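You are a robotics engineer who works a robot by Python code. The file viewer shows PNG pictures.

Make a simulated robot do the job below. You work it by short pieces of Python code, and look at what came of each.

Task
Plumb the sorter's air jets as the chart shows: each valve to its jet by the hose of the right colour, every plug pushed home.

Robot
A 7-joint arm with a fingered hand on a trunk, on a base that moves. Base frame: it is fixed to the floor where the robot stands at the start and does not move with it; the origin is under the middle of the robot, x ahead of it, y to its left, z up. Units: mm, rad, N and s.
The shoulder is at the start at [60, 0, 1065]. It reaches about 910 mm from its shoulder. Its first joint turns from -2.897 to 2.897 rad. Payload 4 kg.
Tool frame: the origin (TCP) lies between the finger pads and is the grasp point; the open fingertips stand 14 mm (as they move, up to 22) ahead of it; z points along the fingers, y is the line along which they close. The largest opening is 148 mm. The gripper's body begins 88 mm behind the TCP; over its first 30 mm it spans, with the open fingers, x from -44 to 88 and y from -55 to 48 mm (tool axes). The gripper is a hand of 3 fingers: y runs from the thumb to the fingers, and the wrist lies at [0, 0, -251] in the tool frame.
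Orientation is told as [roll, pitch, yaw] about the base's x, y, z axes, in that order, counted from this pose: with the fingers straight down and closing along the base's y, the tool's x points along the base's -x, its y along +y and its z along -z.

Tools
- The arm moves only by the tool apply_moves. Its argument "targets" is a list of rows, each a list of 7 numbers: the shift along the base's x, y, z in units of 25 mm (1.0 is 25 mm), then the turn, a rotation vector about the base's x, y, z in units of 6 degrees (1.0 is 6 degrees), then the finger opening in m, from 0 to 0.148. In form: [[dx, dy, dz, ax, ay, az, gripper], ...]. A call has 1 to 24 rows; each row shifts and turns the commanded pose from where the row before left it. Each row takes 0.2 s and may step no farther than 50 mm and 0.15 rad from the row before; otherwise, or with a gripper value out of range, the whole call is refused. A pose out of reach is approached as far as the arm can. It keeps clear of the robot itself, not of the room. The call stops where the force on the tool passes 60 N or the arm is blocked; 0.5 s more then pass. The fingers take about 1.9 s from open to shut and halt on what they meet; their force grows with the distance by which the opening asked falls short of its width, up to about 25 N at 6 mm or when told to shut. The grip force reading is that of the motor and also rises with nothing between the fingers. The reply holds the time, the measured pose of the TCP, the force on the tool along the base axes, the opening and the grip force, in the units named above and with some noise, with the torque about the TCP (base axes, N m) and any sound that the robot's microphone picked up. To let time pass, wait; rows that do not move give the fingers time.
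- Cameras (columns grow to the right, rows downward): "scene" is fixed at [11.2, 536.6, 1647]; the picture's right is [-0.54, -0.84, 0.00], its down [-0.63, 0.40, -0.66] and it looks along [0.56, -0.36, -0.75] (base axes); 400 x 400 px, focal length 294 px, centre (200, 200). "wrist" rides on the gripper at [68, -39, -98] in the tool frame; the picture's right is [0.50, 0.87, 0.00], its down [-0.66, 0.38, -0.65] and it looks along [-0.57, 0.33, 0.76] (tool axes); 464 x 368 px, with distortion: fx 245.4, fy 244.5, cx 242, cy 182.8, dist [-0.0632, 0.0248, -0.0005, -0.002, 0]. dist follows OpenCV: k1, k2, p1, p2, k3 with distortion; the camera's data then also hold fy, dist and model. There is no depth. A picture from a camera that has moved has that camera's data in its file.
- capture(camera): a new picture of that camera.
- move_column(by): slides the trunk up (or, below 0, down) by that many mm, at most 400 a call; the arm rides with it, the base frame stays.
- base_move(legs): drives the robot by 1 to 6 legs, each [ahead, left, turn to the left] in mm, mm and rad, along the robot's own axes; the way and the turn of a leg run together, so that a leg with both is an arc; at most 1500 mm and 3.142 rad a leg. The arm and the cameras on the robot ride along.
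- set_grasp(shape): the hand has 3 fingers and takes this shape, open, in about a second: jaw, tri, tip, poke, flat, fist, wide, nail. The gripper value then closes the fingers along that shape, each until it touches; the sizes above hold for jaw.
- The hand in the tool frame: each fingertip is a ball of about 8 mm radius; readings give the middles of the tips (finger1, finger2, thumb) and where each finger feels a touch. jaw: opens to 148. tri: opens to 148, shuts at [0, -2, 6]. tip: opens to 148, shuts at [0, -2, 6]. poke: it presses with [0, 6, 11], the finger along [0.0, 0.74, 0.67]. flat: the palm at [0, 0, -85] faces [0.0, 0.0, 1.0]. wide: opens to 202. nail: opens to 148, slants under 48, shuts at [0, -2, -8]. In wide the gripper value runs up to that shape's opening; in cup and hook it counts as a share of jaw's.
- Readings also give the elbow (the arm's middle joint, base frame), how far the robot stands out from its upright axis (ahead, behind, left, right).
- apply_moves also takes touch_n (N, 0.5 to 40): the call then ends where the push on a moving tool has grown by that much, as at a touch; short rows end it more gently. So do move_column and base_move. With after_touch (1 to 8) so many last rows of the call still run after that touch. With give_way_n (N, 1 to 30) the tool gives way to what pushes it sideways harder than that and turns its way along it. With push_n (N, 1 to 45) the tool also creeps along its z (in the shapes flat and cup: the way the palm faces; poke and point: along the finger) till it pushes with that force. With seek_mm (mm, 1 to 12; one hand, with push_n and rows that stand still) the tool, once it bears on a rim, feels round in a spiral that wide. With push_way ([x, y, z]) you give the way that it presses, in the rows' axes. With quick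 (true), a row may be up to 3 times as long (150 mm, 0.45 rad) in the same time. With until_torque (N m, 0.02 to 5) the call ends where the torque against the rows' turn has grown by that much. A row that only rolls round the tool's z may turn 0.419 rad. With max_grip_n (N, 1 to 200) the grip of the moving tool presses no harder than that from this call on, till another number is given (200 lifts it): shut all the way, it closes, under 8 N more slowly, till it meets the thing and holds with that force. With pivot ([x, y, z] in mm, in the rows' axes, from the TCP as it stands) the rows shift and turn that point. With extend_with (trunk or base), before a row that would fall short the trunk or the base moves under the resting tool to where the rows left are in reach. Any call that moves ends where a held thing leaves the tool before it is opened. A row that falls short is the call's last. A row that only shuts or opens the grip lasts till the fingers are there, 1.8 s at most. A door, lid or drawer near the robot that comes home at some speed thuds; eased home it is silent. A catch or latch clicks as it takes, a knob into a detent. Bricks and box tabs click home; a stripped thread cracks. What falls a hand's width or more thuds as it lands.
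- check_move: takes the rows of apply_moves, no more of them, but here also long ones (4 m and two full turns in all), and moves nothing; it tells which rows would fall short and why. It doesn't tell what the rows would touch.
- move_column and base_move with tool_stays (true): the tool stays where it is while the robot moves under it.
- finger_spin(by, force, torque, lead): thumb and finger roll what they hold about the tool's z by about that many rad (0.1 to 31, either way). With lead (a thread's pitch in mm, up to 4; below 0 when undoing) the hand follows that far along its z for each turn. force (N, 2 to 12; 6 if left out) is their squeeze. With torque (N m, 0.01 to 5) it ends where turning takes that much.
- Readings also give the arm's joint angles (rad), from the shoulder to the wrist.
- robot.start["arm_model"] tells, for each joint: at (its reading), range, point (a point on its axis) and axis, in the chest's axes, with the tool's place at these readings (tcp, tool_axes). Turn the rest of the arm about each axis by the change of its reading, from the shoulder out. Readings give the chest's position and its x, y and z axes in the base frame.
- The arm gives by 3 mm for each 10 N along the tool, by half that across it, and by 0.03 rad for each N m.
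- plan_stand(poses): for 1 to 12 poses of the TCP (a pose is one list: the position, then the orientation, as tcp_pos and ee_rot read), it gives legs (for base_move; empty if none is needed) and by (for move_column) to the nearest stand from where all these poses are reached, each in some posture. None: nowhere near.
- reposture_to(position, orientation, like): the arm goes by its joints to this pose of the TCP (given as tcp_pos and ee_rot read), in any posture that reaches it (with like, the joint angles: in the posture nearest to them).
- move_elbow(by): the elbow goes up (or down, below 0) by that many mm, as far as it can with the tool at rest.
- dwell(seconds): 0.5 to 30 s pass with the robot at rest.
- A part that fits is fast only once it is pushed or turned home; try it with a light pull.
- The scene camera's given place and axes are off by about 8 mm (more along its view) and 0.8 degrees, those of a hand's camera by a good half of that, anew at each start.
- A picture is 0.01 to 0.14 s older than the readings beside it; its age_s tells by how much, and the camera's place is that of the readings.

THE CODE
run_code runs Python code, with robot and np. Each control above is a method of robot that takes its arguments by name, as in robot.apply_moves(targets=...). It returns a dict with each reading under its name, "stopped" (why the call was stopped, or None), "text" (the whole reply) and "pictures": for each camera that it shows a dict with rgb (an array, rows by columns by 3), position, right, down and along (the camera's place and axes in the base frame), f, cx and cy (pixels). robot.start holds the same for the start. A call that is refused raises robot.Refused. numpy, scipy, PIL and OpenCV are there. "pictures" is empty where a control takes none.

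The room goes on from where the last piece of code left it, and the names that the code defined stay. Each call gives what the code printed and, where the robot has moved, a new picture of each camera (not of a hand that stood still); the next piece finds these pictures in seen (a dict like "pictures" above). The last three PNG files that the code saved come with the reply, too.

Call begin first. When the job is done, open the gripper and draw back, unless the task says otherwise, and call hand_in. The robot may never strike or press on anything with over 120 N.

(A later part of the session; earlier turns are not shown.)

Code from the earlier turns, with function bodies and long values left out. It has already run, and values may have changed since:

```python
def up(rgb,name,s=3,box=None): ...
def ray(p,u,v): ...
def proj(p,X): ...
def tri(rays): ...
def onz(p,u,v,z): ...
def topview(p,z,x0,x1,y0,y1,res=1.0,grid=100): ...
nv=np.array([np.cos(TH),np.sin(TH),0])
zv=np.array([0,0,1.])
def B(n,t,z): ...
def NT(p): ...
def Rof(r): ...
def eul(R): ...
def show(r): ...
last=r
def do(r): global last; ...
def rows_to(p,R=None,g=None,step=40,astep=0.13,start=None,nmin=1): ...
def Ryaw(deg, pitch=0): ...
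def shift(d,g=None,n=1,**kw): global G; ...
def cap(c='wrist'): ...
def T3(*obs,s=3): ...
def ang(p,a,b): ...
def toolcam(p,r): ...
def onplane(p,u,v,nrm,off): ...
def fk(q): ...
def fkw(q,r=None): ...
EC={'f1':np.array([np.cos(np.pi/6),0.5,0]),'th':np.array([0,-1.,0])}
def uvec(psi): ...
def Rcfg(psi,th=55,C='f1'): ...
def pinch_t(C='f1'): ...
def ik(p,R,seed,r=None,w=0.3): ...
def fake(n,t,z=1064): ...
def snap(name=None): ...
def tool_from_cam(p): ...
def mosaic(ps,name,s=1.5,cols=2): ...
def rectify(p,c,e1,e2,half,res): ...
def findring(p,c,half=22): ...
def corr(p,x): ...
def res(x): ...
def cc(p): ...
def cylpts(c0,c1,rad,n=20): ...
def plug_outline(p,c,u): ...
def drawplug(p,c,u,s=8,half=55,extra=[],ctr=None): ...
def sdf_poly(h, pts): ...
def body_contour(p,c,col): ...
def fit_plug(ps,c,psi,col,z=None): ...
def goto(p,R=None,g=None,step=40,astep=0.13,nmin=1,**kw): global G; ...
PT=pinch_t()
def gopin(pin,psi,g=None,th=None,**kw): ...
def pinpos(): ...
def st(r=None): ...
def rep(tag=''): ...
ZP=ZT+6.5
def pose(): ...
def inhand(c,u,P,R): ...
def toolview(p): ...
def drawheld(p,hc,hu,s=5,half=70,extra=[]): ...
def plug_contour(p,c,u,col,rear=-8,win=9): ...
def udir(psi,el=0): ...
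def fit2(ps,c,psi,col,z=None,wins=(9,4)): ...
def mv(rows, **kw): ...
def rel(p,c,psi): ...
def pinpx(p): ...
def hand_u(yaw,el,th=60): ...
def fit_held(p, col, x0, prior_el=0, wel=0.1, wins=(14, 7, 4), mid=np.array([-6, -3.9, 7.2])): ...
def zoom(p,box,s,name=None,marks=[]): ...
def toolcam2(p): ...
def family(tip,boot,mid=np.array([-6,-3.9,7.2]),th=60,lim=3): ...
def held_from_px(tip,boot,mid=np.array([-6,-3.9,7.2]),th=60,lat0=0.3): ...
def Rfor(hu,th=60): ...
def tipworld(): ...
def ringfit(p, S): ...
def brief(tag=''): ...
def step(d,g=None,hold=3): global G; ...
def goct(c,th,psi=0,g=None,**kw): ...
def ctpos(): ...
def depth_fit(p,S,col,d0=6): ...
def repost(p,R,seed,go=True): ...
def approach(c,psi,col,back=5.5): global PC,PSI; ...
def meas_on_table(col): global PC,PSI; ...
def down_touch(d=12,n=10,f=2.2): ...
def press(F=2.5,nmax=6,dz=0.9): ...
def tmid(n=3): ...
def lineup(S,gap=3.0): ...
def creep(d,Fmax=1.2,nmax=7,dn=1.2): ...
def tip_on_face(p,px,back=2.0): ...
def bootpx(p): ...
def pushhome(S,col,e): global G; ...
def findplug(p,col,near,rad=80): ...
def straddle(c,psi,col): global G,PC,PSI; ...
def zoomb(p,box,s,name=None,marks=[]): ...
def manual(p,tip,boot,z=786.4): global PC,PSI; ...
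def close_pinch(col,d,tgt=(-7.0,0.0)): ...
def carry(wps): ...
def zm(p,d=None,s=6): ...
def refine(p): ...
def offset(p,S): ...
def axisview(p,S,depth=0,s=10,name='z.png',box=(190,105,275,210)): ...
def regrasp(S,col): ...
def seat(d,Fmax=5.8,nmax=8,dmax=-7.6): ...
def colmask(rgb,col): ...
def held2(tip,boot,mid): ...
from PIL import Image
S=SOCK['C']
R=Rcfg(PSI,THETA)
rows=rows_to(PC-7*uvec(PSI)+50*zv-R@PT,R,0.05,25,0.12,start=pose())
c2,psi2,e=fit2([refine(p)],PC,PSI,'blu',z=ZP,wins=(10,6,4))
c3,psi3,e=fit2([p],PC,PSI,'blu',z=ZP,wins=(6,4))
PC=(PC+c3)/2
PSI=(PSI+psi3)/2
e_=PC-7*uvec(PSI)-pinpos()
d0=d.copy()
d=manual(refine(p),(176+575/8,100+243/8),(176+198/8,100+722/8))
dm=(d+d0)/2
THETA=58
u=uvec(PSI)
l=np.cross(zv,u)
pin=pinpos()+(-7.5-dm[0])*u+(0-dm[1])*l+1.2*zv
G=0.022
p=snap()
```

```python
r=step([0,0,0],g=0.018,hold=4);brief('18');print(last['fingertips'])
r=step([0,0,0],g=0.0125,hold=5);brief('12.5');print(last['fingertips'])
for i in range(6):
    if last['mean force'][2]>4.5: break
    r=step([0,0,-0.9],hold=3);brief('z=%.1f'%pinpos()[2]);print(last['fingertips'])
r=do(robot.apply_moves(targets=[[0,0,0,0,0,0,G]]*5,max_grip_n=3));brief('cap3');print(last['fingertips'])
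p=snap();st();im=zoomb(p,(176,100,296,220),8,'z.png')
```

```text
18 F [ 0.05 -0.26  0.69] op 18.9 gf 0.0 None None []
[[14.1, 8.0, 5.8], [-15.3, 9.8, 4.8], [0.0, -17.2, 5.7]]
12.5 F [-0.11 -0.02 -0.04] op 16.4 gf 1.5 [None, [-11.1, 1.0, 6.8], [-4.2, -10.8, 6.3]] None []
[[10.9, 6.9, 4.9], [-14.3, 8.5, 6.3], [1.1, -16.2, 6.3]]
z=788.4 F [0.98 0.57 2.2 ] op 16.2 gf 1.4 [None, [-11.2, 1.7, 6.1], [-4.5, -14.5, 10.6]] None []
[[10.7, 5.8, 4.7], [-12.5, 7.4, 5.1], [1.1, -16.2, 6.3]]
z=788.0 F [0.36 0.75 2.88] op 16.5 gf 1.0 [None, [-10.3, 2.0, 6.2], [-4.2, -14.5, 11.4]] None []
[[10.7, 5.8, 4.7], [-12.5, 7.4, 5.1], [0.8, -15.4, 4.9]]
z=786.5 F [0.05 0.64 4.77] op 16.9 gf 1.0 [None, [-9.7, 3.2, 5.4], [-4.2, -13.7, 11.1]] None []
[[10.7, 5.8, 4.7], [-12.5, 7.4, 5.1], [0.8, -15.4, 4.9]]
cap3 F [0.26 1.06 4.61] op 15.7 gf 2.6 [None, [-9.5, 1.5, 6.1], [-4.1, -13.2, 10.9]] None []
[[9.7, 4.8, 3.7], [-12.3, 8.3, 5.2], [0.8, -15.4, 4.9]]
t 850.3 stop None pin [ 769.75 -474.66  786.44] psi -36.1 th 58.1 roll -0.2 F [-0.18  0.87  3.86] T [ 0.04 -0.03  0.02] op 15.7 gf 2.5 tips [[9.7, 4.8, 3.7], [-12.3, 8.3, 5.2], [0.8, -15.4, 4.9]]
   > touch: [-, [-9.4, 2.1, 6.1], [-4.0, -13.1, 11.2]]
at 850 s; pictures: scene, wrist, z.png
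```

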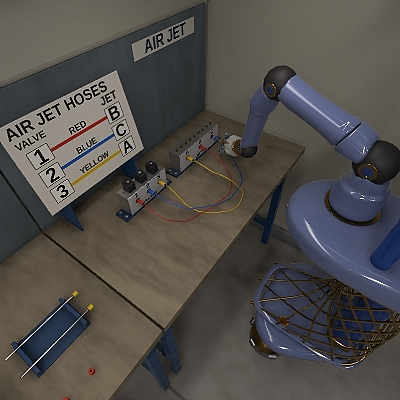

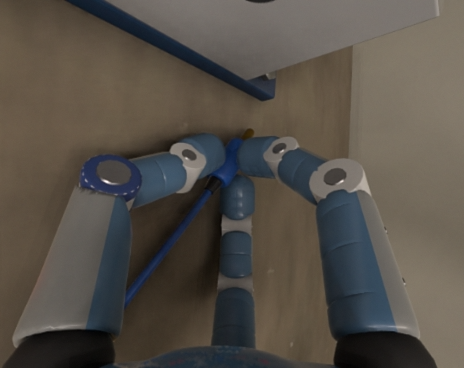

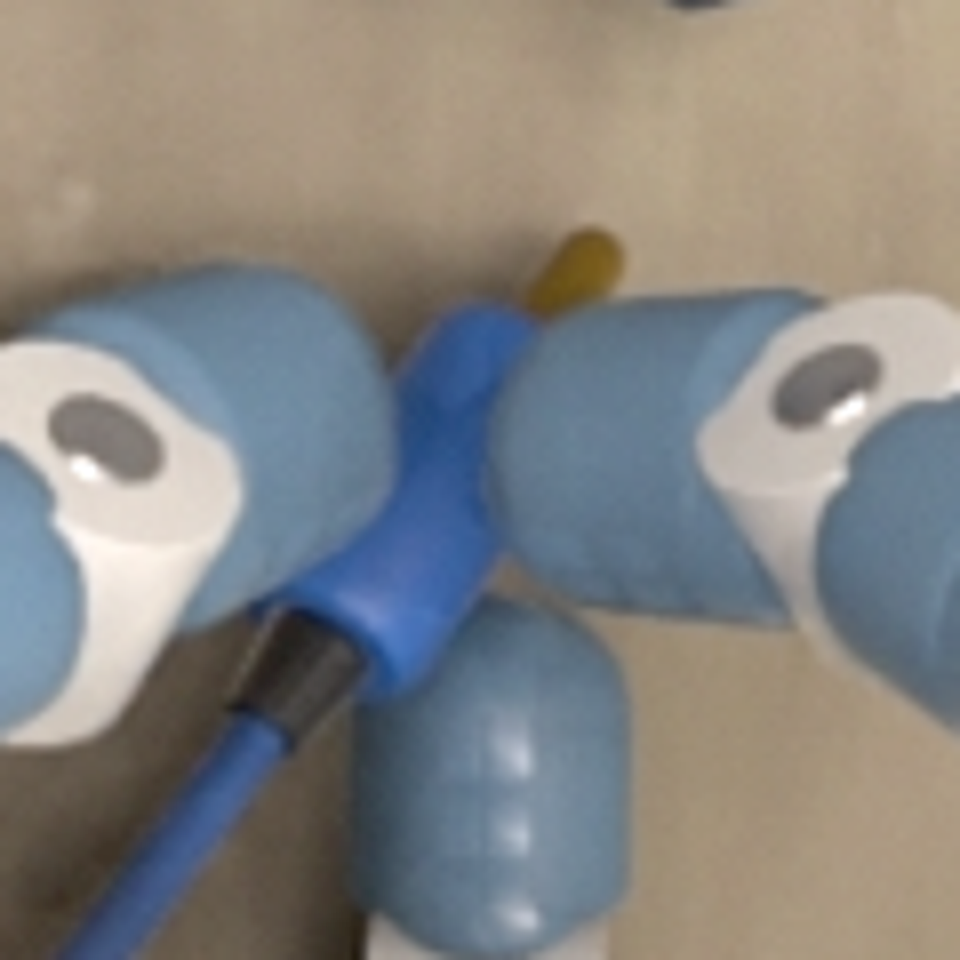

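```python
def tav(n=3):
    a=[];b=[];g=[];f1=0
    for i in range(n):
        r=do(robot.dwell(seconds=0.5));t=r.get('touch');g.append(r['grasp_force'])
        if t and t[1] and t[2]: a.append(t[1]);b.append(t[2]);f1+=t[0] is not None
    if not a: print('no touches');return None
    a=np.mean(a,0);b=np.mean(b,0);m=(a+b)/2;f=m@EC['f1']
    print('f2',a,'th',b,'mid',m,'down60 %.1f'%(0.5*m[2]-0.866*f),'dist %.1f'%np.linalg.norm(a-b),'gf',np.round(g,1),'op',r['opening'],'f1 touches',f1,r['fingertips']);return m
r=do(robot.apply_moves(targets=[[0,0,0,0,0,0,G]]*6,max_grip_n=5));brief('cap5');print(last['fingertips'])
r=step(4*zv,hold=2);r=step(6*zv,hold=2);st()
m=tav(3);p=cap();ims=[zoomb(p,(176,100,296,220),6)]
m=tav(4);p=cap();ims.append(zoomb(p,(176,100,296,220),6));mosaic(ims,'m.png',1)
```

```text
cap5 F [0.28 0.73 3.81] op 14.6 gf 4.9 [None, [-9.8, 2.4, 6.1], [-4.1, -11.3, 8.0]] None []
[[6.2, 3.0, 1.6], [-12.3, 8.3, 5.2], [-0.2, -12.9, 4.6]]
t 853.2 stop None pin [ 769.01 -476.45  795.39] psi -36.3 th 58.0 roll -0.1 F [-0.24 -0.14 -0.12] T [-0.02 -0.    0.  ] op 14.9 gf 5.0 tips [[6.2, 3.0, 1.6], [-12.3, 6.7, 5.2], [0.0, -15.0, 5.2]]
   > touch: [-, [-11.7, 2.4, 5.2], [-4.3, -10.3, 6.3]]
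f2 [-10.9    2.07   5.93] th [-3.77 -9.7   5.9 ] mid [-7.33 -3.82  5.92] down60 10.1 dist 13.8 gf [4.5 4.1 4.7] op 14.9 f1 touches 0 [[6.2, 3.0, 1.6], [-13.3, 7.2, 5.3], [0.0, -15.0, 5.2]]
f2 [-11.05   1.88   5.88] th [ -4.15 -10.12   5.52] mid [-7.6  -4.12  5.7 ] down60 10.3 dist 13.8 gf [4.7 5.4 4.7 5.2] op 14.9 f1 touches 0 [[6.2, 3.0, 1.6], [-13.3, 7.2, 5.3], [0.0, -15.0, 5.2]]
at 857 s; pictures: scene, wrist, m.png
```

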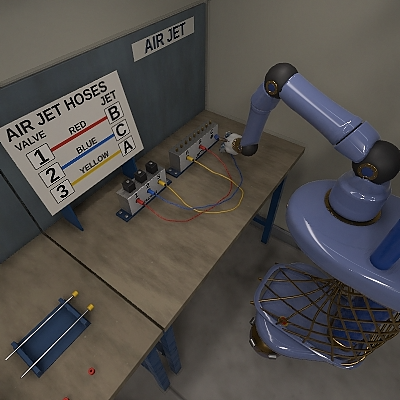

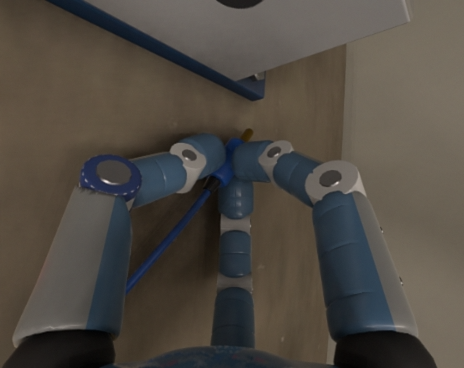

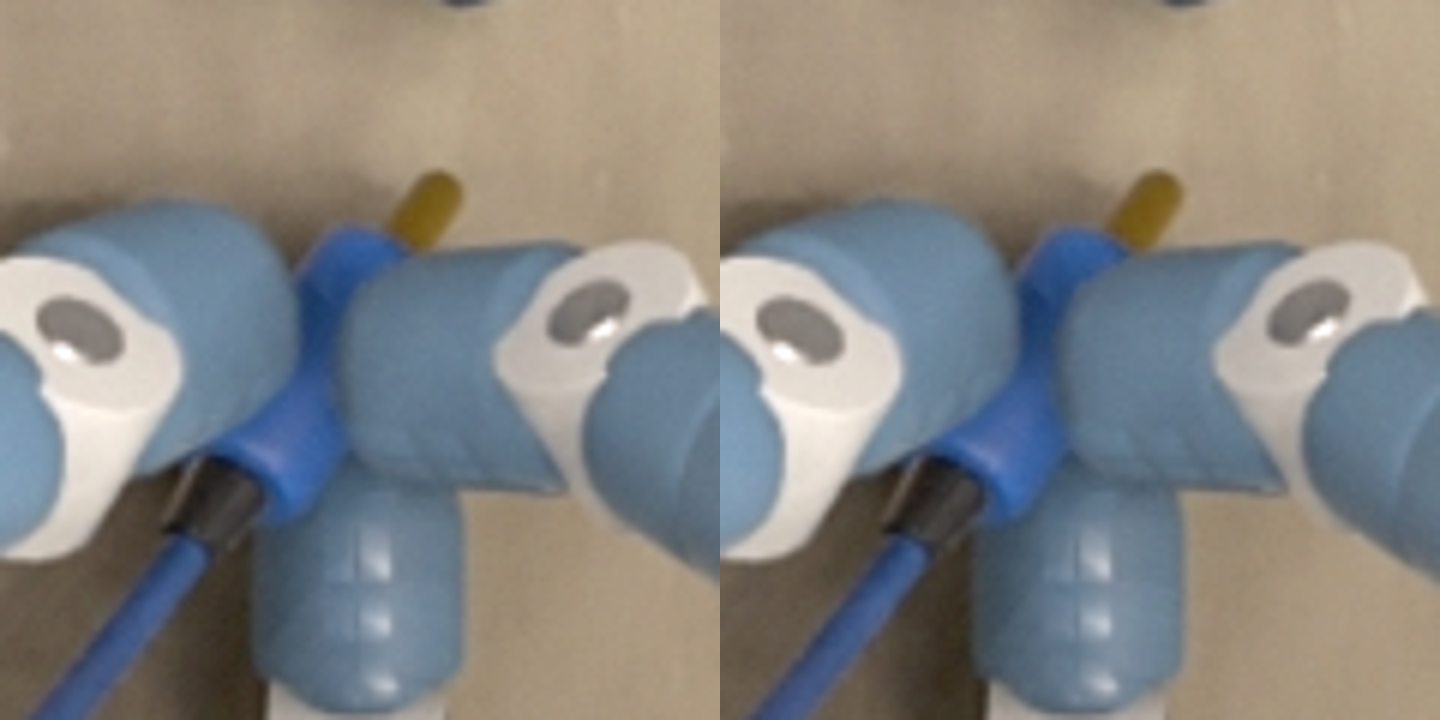

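```python
ok=carry([(764,-455,797,-18),(760,-438,799,0),(765,-434,842,0)])
m=tav(2);p=cap();im=zoomb(p,(176,100,296,220),8,'z.png')
```

```text
(764, -455, 797, -18) F [-0.26 -0.12 -0.5 ] op 14.9 gf 5.1 [None, [-10.7, 2.1, 5.3], [-4.5, -11.1, 5.3]] None []
(760, -438, 799, 0) F [0.39 0.17 0.  ] op 14.8 gf 5.0 [None, [-11.3, 0.8, 6.0], [-3.7, -10.1, 5.9]] None []
(765, -434, 842, 0) F [-0.11 -0.28  0.4 ] op 14.8 gf 5.2 [None, [-10.6, 1.7, 6.6], [-4.7, -9.5, 5.0]] None []
f2 [-11.35   1.75   5.8 ] th [ -3.95 -10.25   6.05] mid [-7.65 -4.25  5.92] down60 10.5 dist 14.1 gf [4.9 5.2] op 14.8 f1 touches 0 [[6.2, 3.0, 1.6], [-11.8, 6.9, 4.6], [0.0, -15.0, 5.2]]
at 862 s; pictures: scene, wrist, z.png
```

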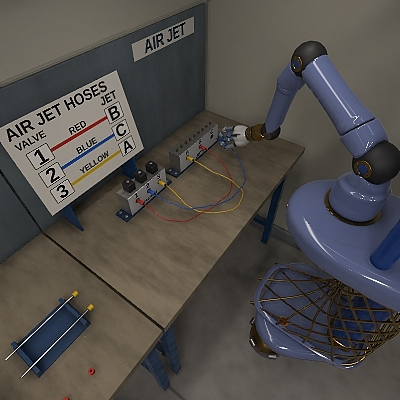

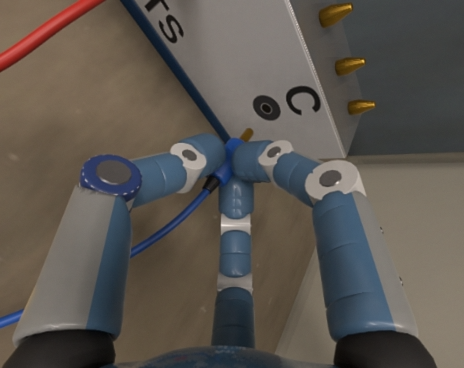

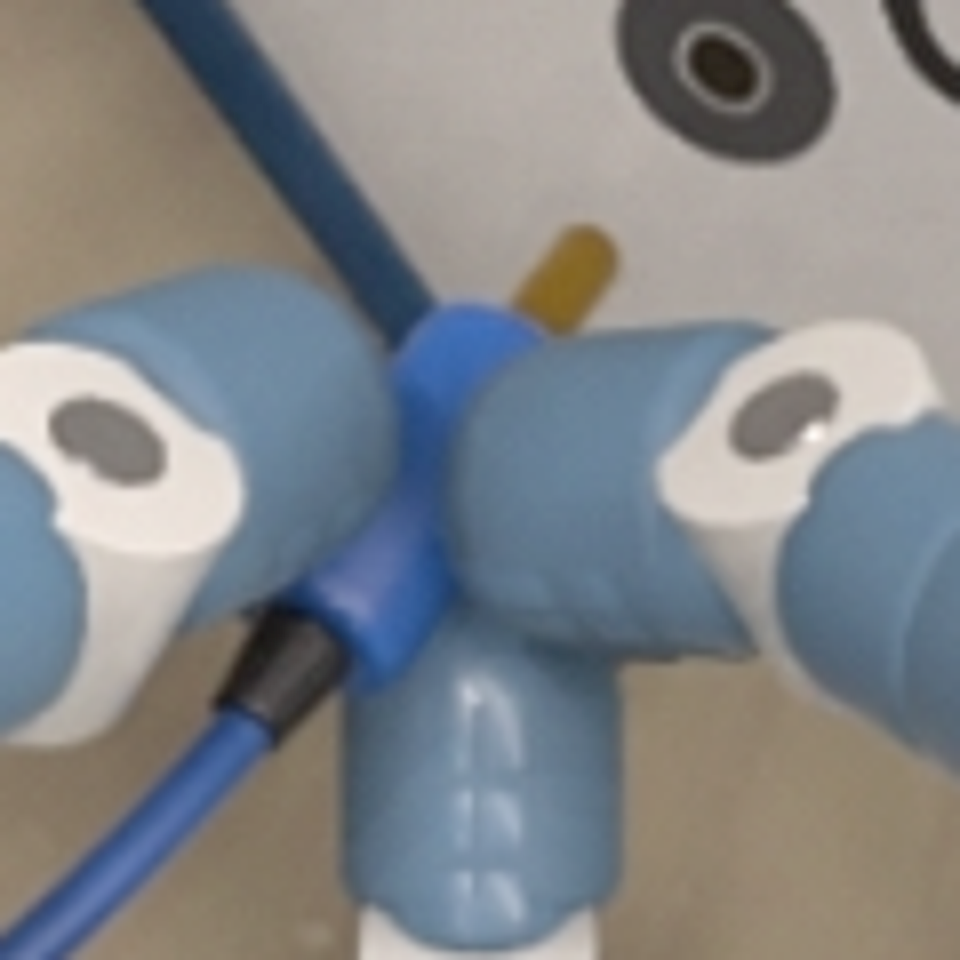

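```python
THETA=60
ht,hu=held2((249.75,131.25),(206.9,190.25),np.array([-7.5,-4.05,5.85]));print(ht,hu)
p,d=lineup(S);st()
if abs(d[1])<1.3 and abs(d[2])<1.3:
    p,d=creep(d,Fmax=1.2,nmax=4,dn=1.2)
    a=axisview(p,S,1.5,s=9,name='z2.png',box=(185,105,275,205))
```

```text
held: yaw -0.3 el 4.2 from rear 5.6 lat 0.5 up -1.7
[ 7.37  4.89 36.25] [0.48 0.29 0.83]
 F [-0.24  0.52 -0.71] op 14.8 gf 5.0 [None, [-11.7, 1.4, 5.8], [-4.0, -10.1, 5.8]] None []
   ring (array([ 823.5 , -434.6 ,  841.12]), 90) tip->hole (gap,t,z) [ 7.93  1.64 -0.18]
   ring (array([ 823.5 , -433.69,  841.84]), 78) tip->hole (gap,t,z) [2.65 1.24 0.9 ]
[247.51 134.79  73.  ]
t 863.6 stop None pin [ 783.91 -434.51  843.65] psi 0.3 th 56.1 roll -0.1 F [ 0.08 -0.29 -0.34] T [ 0.01 -0.03 -0.04] op 14.8 gf 5.1 tips [[6.2, 3.0, 1.6], [-11.8, 6.9, 4.6], [0.0, -15.0, 5.2]]
   > touch: [-, [-10.1, 2.1, 5.9], [-3.6, -10.4, 5.8]]
0 F [ 0.13  0.03 -0.01] op 14.8 gf 4.4 [None, [-11.0, 2.0, 6.1], [-4.4, -10.0, 6.2]] None []
   ring (array([ 823.5 , -433.77,  840.57]), 79) tip->hole (gap,t,z) [ 1.43 -0.68 -1.05]
1 F [-0.33  0.2  -0.23] op 14.8 gf 5.2 [None, [-11.1, 1.6, 5.9], [-4.4, -9.3, 5.8]] None []
   ring (array([ 823.5 , -433.93,  840.6 ]), 70) tip->hole (gap,t,z) [-0.29 -0.25  0.56]
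2 F [ 0.01  0.28 -0.25] op 14.8 gf 5.6 [None, [-11.0, 2.1, 5.8], [-3.4, -9.9, 6.0]] None []
   ring (array([ 823.5 , -434.35,  840.48]), 65) tip->hole (gap,t,z) [-1.26 -0.29  0.34]
3 F [-0.25  0.05 -0.45] op 14.8 gf 5.1 [None, [-11.3, 2.4, 5.7], [-4.0, -9.8, 6.1]] None []
   ring (array([ 823.5 , -434.37,  840.51]), 65) tip->hole (gap,t,z) [-1.3  -0.3   0.32]
at 867 s; pictures: scene, wrist, z.png, m.png, z2.png
```

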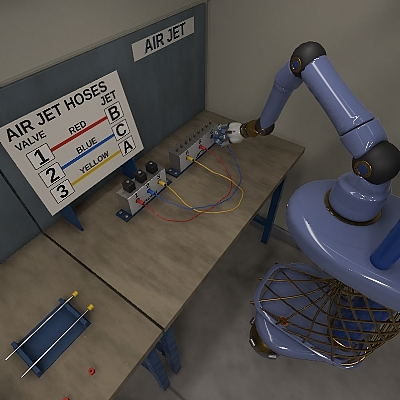

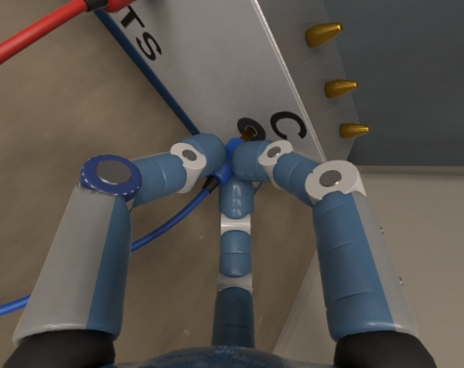

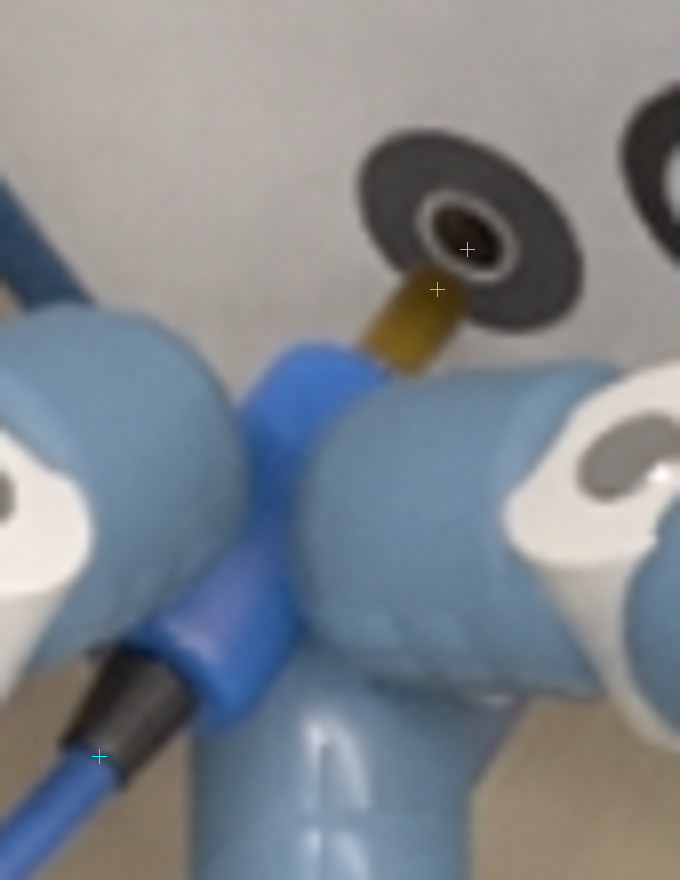

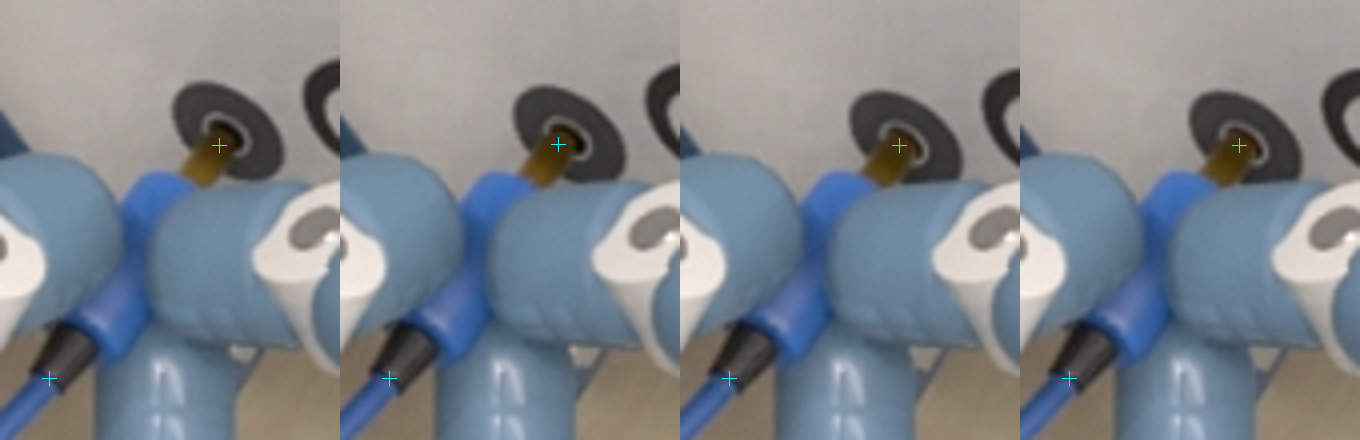

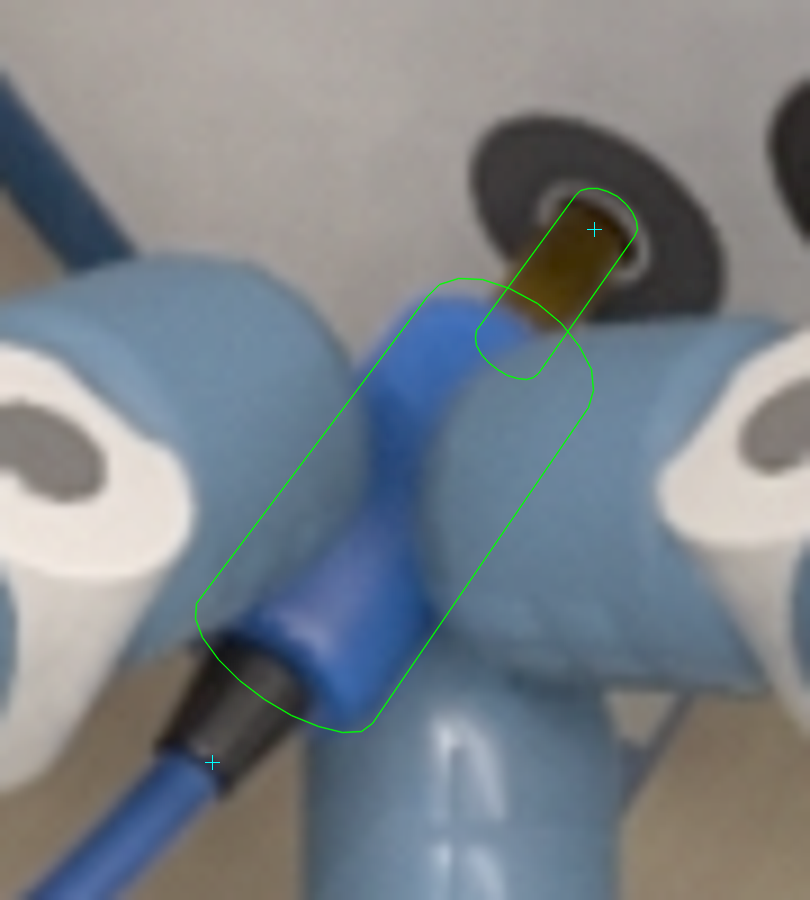

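```python
def seat2(d,Fmax=6.0,nmax=5,dmax=-7.6,first=(0,0)):
    ims=[]
    for i in range(nmax):
        c_=np.array(first,float) if i==0 else np.clip(d[1:],-1,1)*(np.abs(d[1:])>0.9)*0.4
        r=step(B(0.9,*c_),hold=3);brief(i);p=cap();d=offset(p,S);ims.append(axisview(p,S,5.0,s=5,name=None))
        F=NT(r['mean force']);t=r.get('touch')
        if r['stopped'] or -F[0]>Fmax or d[0]<dmax or not t: break
    mosaic(ims[-3:],'m.png',1,cols=3);return p,d
p,d=seat2(d,nmax=5,first=(-0.3,0.1));print(last['fingertips'])
a=axisview(p,S,4.0,s=9,name='z.png',box=(185,105,275,205))
```

```text
0 F [-0.83  0.19  0.09] op 14.8 gf 5.2 [None, [-10.6, 2.2, 6.2], [-4.4, -9.9, 5.7]] None []
   ring (array([ 823.5 , -434.26,  840.49]), 58) tip->hole (gap,t,z) [-3.01 -0.11  0.67]
1 F [-0.88  0.26 -0.13] op 14.8 gf 4.7 [None, [-11.0, 1.3, 6.0], [-3.6, -10.3, 5.6]] None []
   ring (array([ 823.5 , -434.24,  840.36]), 56) tip->hole (gap,t,z) [-3.06 -0.12  0.46]
2 F [-1.64  0.39  0.22] op 14.9 gf 5.1 [None, [-11.5, 2.3, 5.8], [-4.2, -10.1, 5.5]] None []
   ring (array([ 823.5 , -433.5 ,  840.93]), 57) tip->hole (gap,t,z) [-4.41 -0.22  1.28]
3 F [-2.43 -0.17 -0.09] op 14.9 gf 4.6 [None, [-10.8, 2.5, 6.2], [-4.6, -10.5, 5.5]] None []
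   ring (array([ 823.5 , -433.3 ,  841.61]), 56) tip->hole (gap,t,z) [-5.4  -0.33  0.84]
4 F [-3.74  0.2  -0.09] op 14.9 gf 4.9 [None, [-10.9, 0.5, 6.2], [-3.7, -10.6, 6.7]] None []
   ring (array([ 823.5 , -433.77,  840.34]), 55) tip->hole (gap,t,z) [-5.75 -0.12  0.5 ]
[[6.2, 3.0, 1.6], [-11.8, 6.9, 4.6], [0.0, -15.0, 5.2]]
at 872 s; pictures: scene, wrist, m.png, z.png
```

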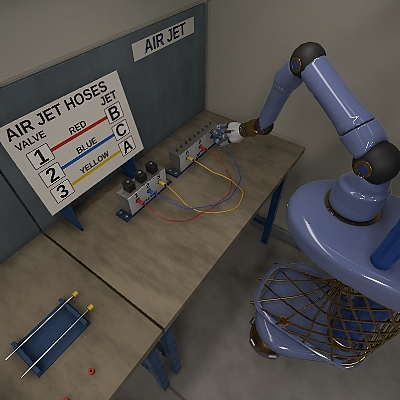

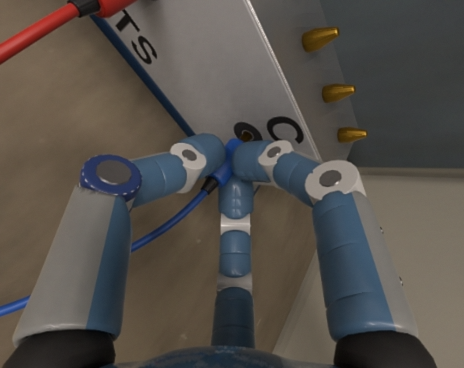

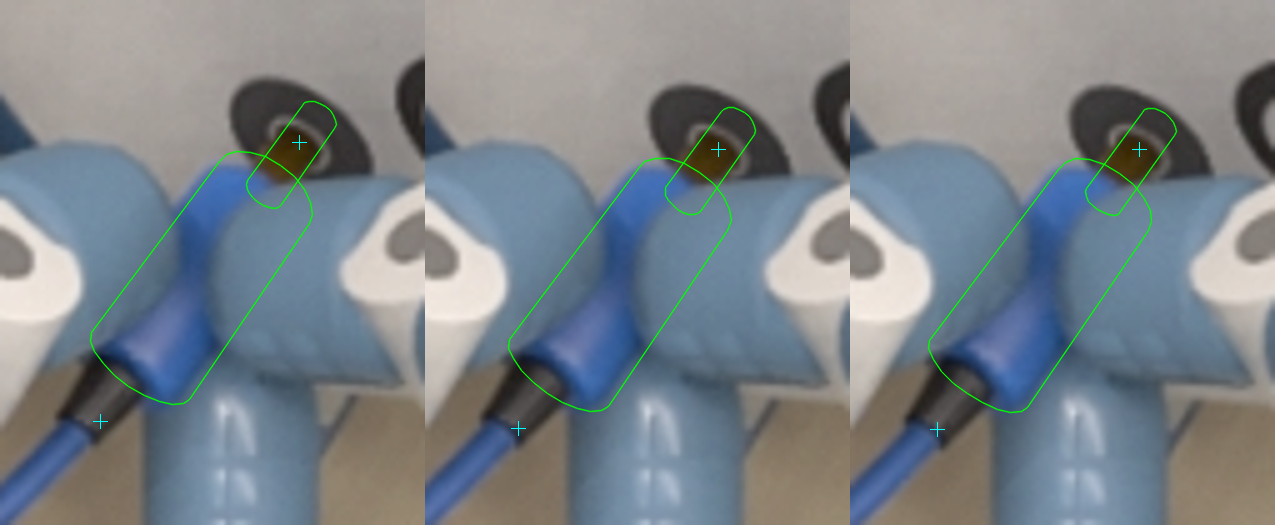

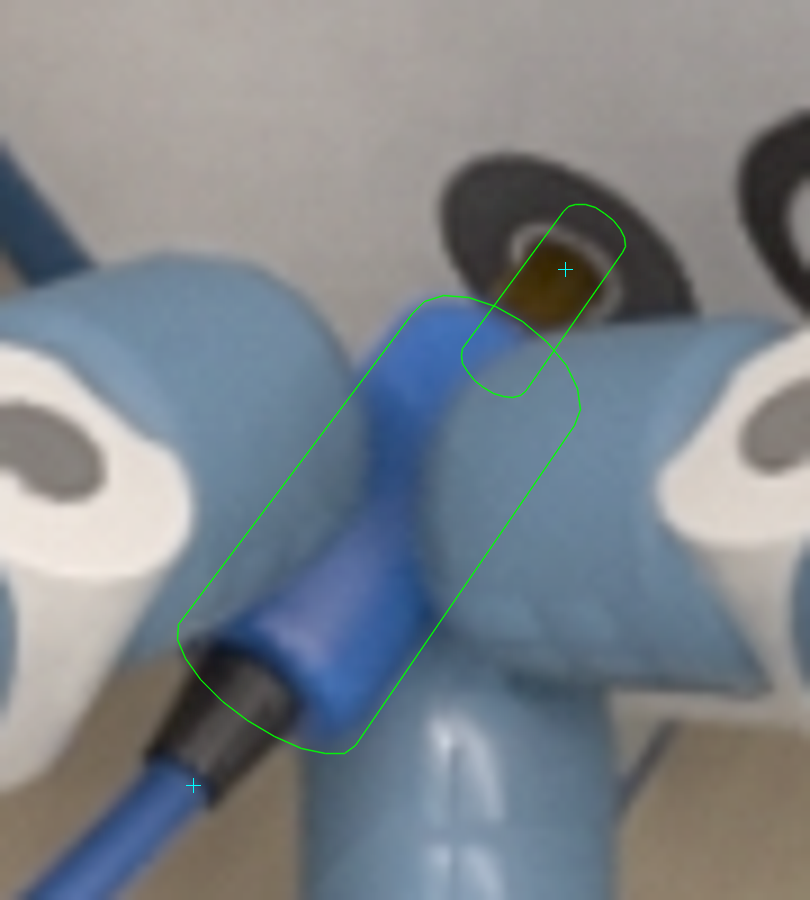

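```python
p,d=seat2(d,Fmax=5.3,nmax=2,first=(0,0));print(last['fingertips'])
a=axisview(p,S,5.0,s=9,name='z.png',box=(185,105,275,205))
```

```text
0 F [-3.61  0.06 -0.21] op 14.9 gf 5.2 [None, [-10.9, 0.4, 6.4], [-4.4, -10.8, 5.4]] None []
   ring (array([ 823.5 , -434.09,  840.58]), 56) tip->hole (gap,t,z) [-5.97  0.11  0.55]
1 F [-3.18  0.13  0.03] op 15.0 gf 5.4 [None, [-11.1, 0.2, 5.3], [-3.7, -9.9, 5.0]] None []
   ring (array([ 823.5 , -433.92,  841.26]), 54) tip->hole (gap,t,z) [-8.22  0.67  0.57]
[[6.2, 3.0, 1.6], [-11.6, 6.3, 4.8], [0.7, -14.2, 5.0]]
at 873 s; pictures: scene, wrist, m.png, z.png
```

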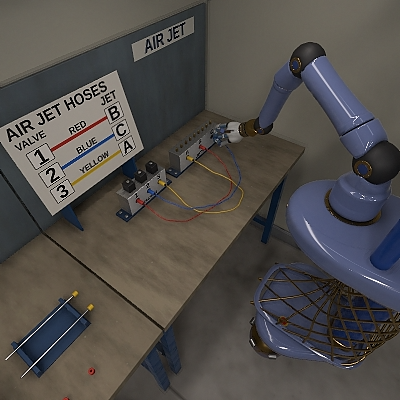

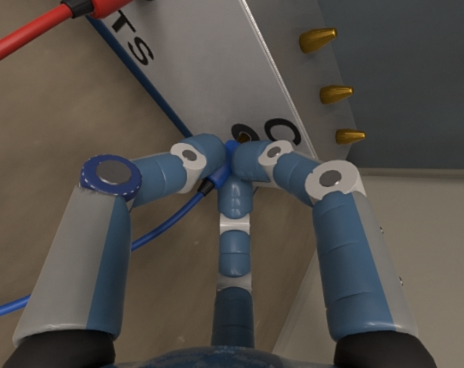

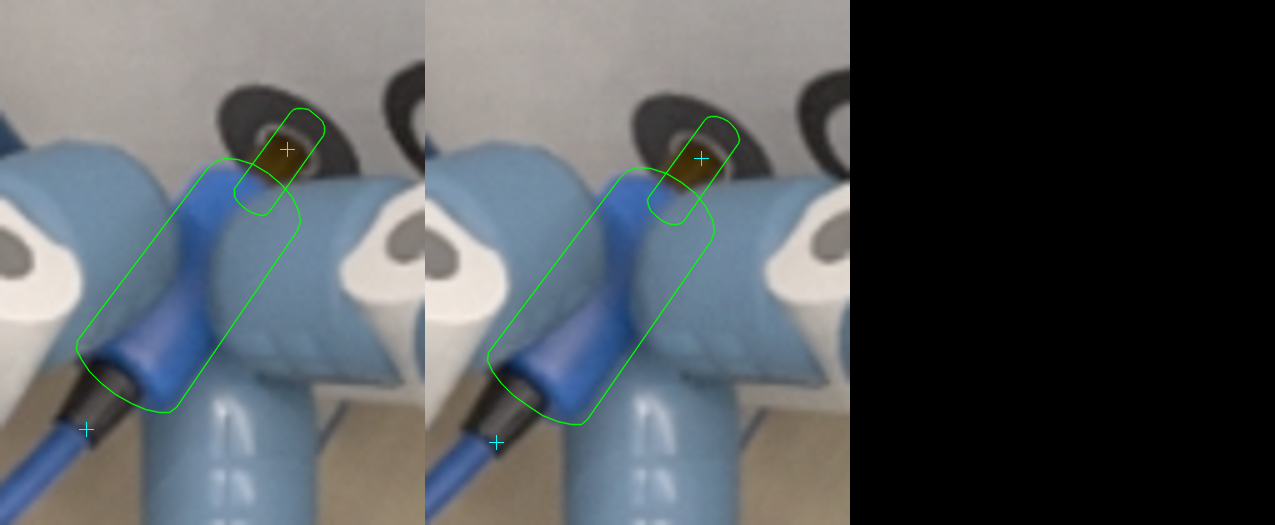

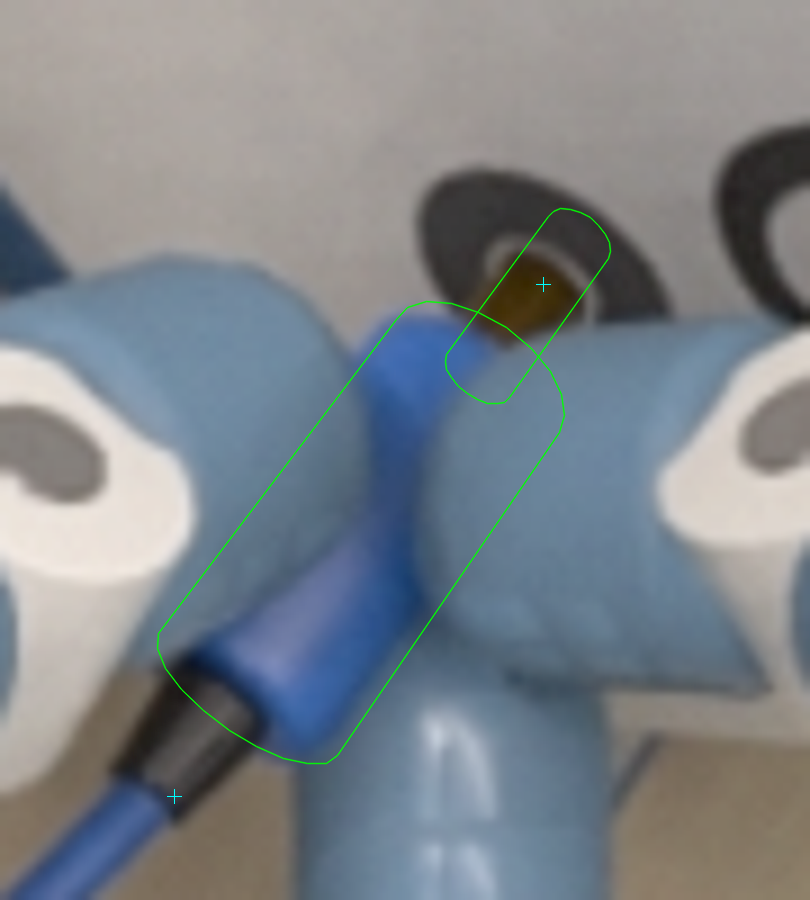

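```python
ims=[]
for i in range(3):
    r=step(B(-0.8,0,0),hold=3);brief(i);p=cap();ims.append(axisview(p,S,5.0,s=5,name=None))
    if NT(r['mean force'])[0]>-0.6: break
mosaic(ims,'m.png',1,cols=3)
a=axisview(p,S,5.0,s=9,name='z.png',box=(185,105,275,205))
x,c,u=depth_fit(refine(p),S,'blu',d0=4.5);print(x)
```

```text
0 F [-1.65  0.06 -0.15] op 15.0 gf 5.3 [None, [-11.0, 0.5, 5.8], [-4.1, -10.7, 6.0]] None []
1 F [-0.51  0.23 -0.03] op 15.0 gf 5.3 [None, [-11.4, 1.9, 5.9], [-4.1, -10.0, 6.5]] None []
[ 5.22 -0.49  0.32]
at 875 s; pictures: scene, wrist, m.png, z.png
```

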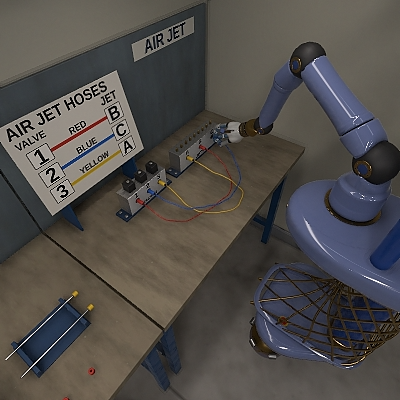

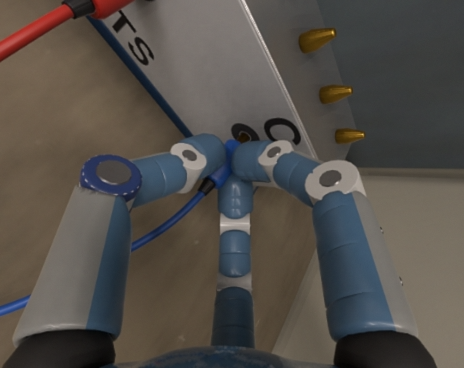

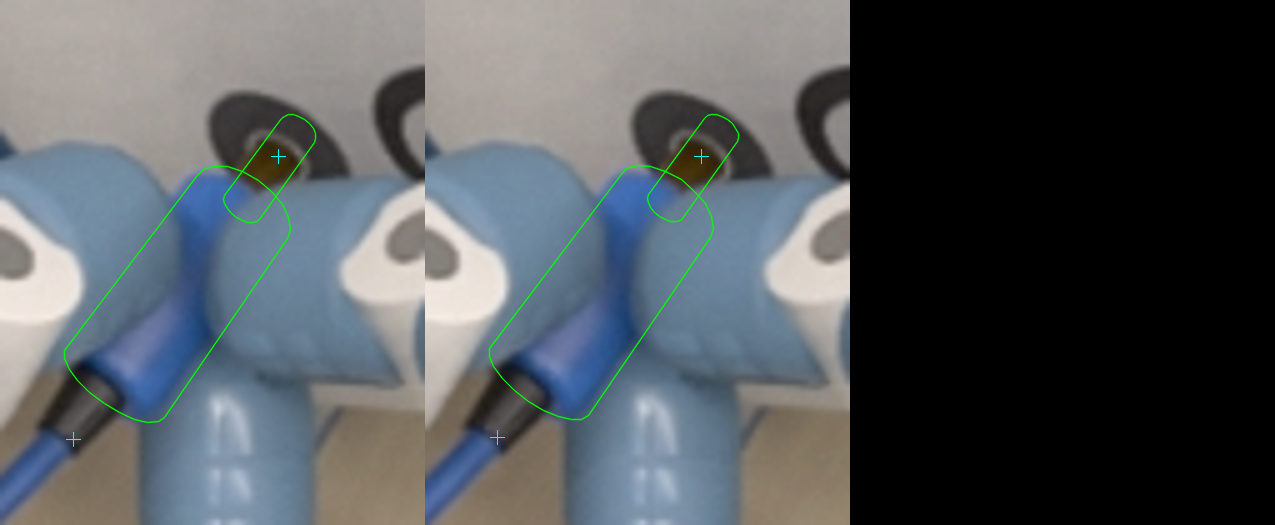

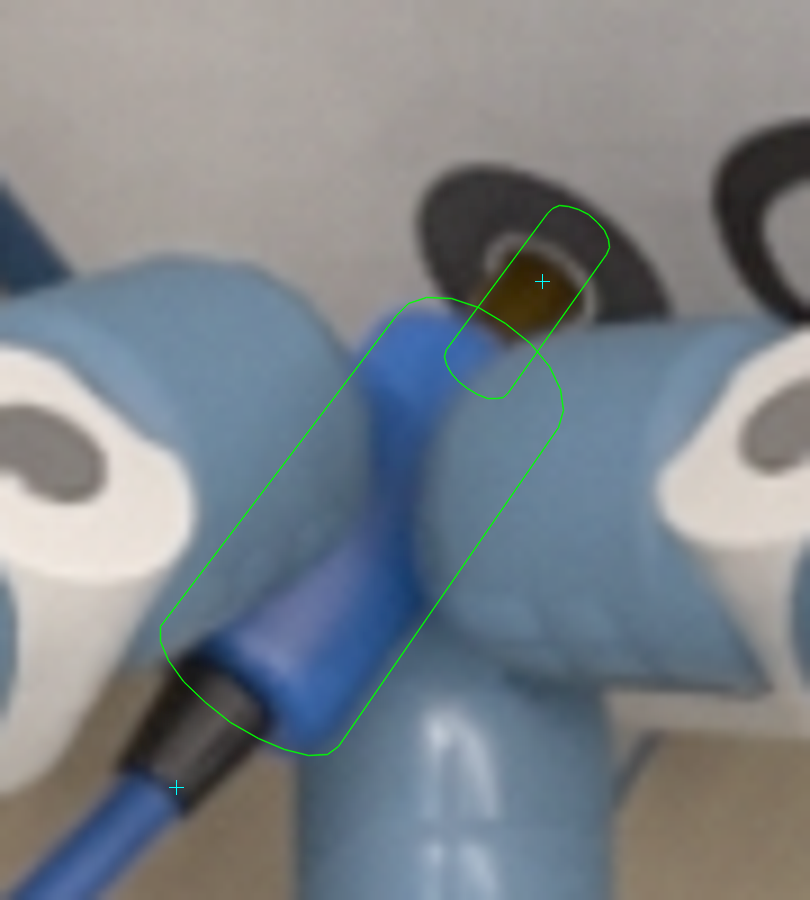

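```python
r=step(B(0,0,0),g=0.021,hold=4);brief('21')
r=step(B(-3,0,0),g=0.029,hold=4);brief('29')
p=snap();st();ims=[axisview(p,S,5.0,s=7,name=None)]
m=colmask(p['rgb'],'blu');uv=proj(cc(p),S-22*nv)[0].astype(int);here=m[uv[1]-2:uv[1]+3,uv[0]-2:uv[0]+3].mean();print('plug there',here)
if here>0.5:
    x,c,u=depth_fit(refine(p),S,'blu',d0=4.5);print(x)
mosaic(ims,'m.png',1)
```

```text
21 F [-0.32  0.11  0.  ] op 19.6 gf 0.1 None None []
29 F [-0.15 -0.12  0.14] op 28.0 gf 0.0 None None []
t 878.5 stop None pin [ 790.25 -433.43  843.41] psi 0.2 th 56.1 roll -0.1 F [ 0.24 -0.44  0.13] T [ 0.    0.03 -0.01] op 28.0 gf 0.0 tips [[19.1, 10.7, 5.6], [-19.5, 11.0, 5.9], [0.1, -23.7, 6.2]]
plug there 0.8625727295042175
[ 1.03 -6.09 -3.9 ]
at 879 s; pictures: scene, wrist, m.png
```

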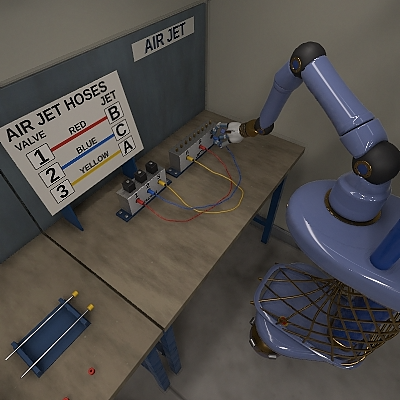

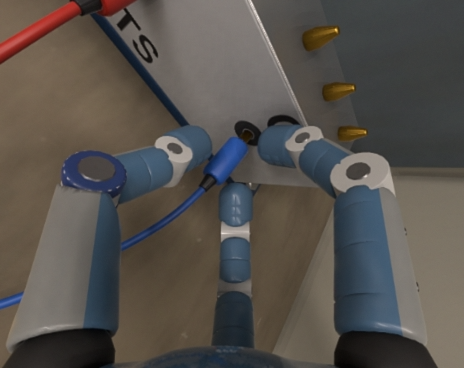

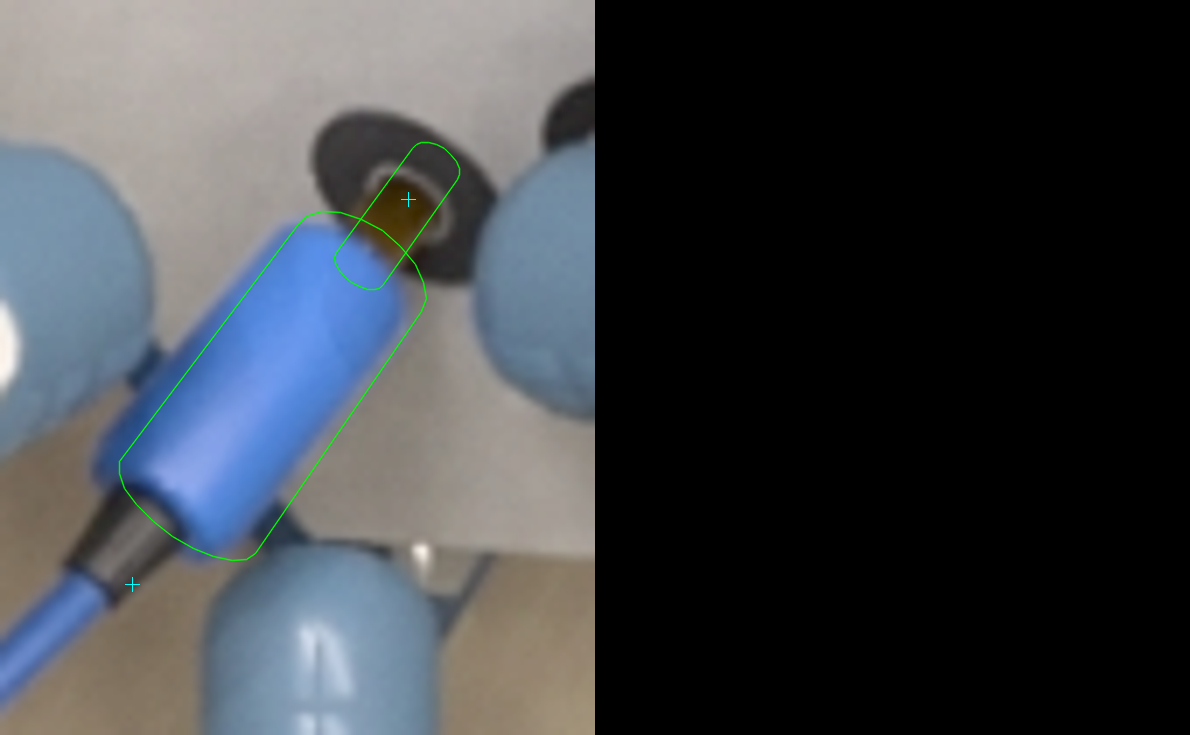

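```python
r=step(B(-1,0,0),g=0.032,hold=3);brief('32')
rf=ringfit(refine(p),S);Sx=S if rf is None else (S+rf[0])/2
tgt=Sx-29*nv+B(0,0.4,-0.4)
r=goct(tgt-1.5*nv+3.5*zv,70,step=8,astep=0.06);brief('70');p=snap();ims=[axisview(p,S,4.5,s=6,name=None)]
r=goct(tgt,80,step=8,astep=0.06);p=snap();e=tgt-ctpos();print('err',NT(e));brief('80')
ims.append(axisview(p,S,4.5,s=6,name=None));mosaic(ims,'m.png',1)
```

```text
32 F [-0.04  0.15 -0.1 ] op 30.3 gf 0.0 None None []
70 F [-0.27  0.42 -0.3 ] op 30.3 gf 0.0 None None []
err [ 1.59 -0.24 -1.04]
80 F [-0.08 -0.49  0.1 ] op 30.3 gf 0.0 None None []
at 883 s; pictures: scene, wrist, m.png
```

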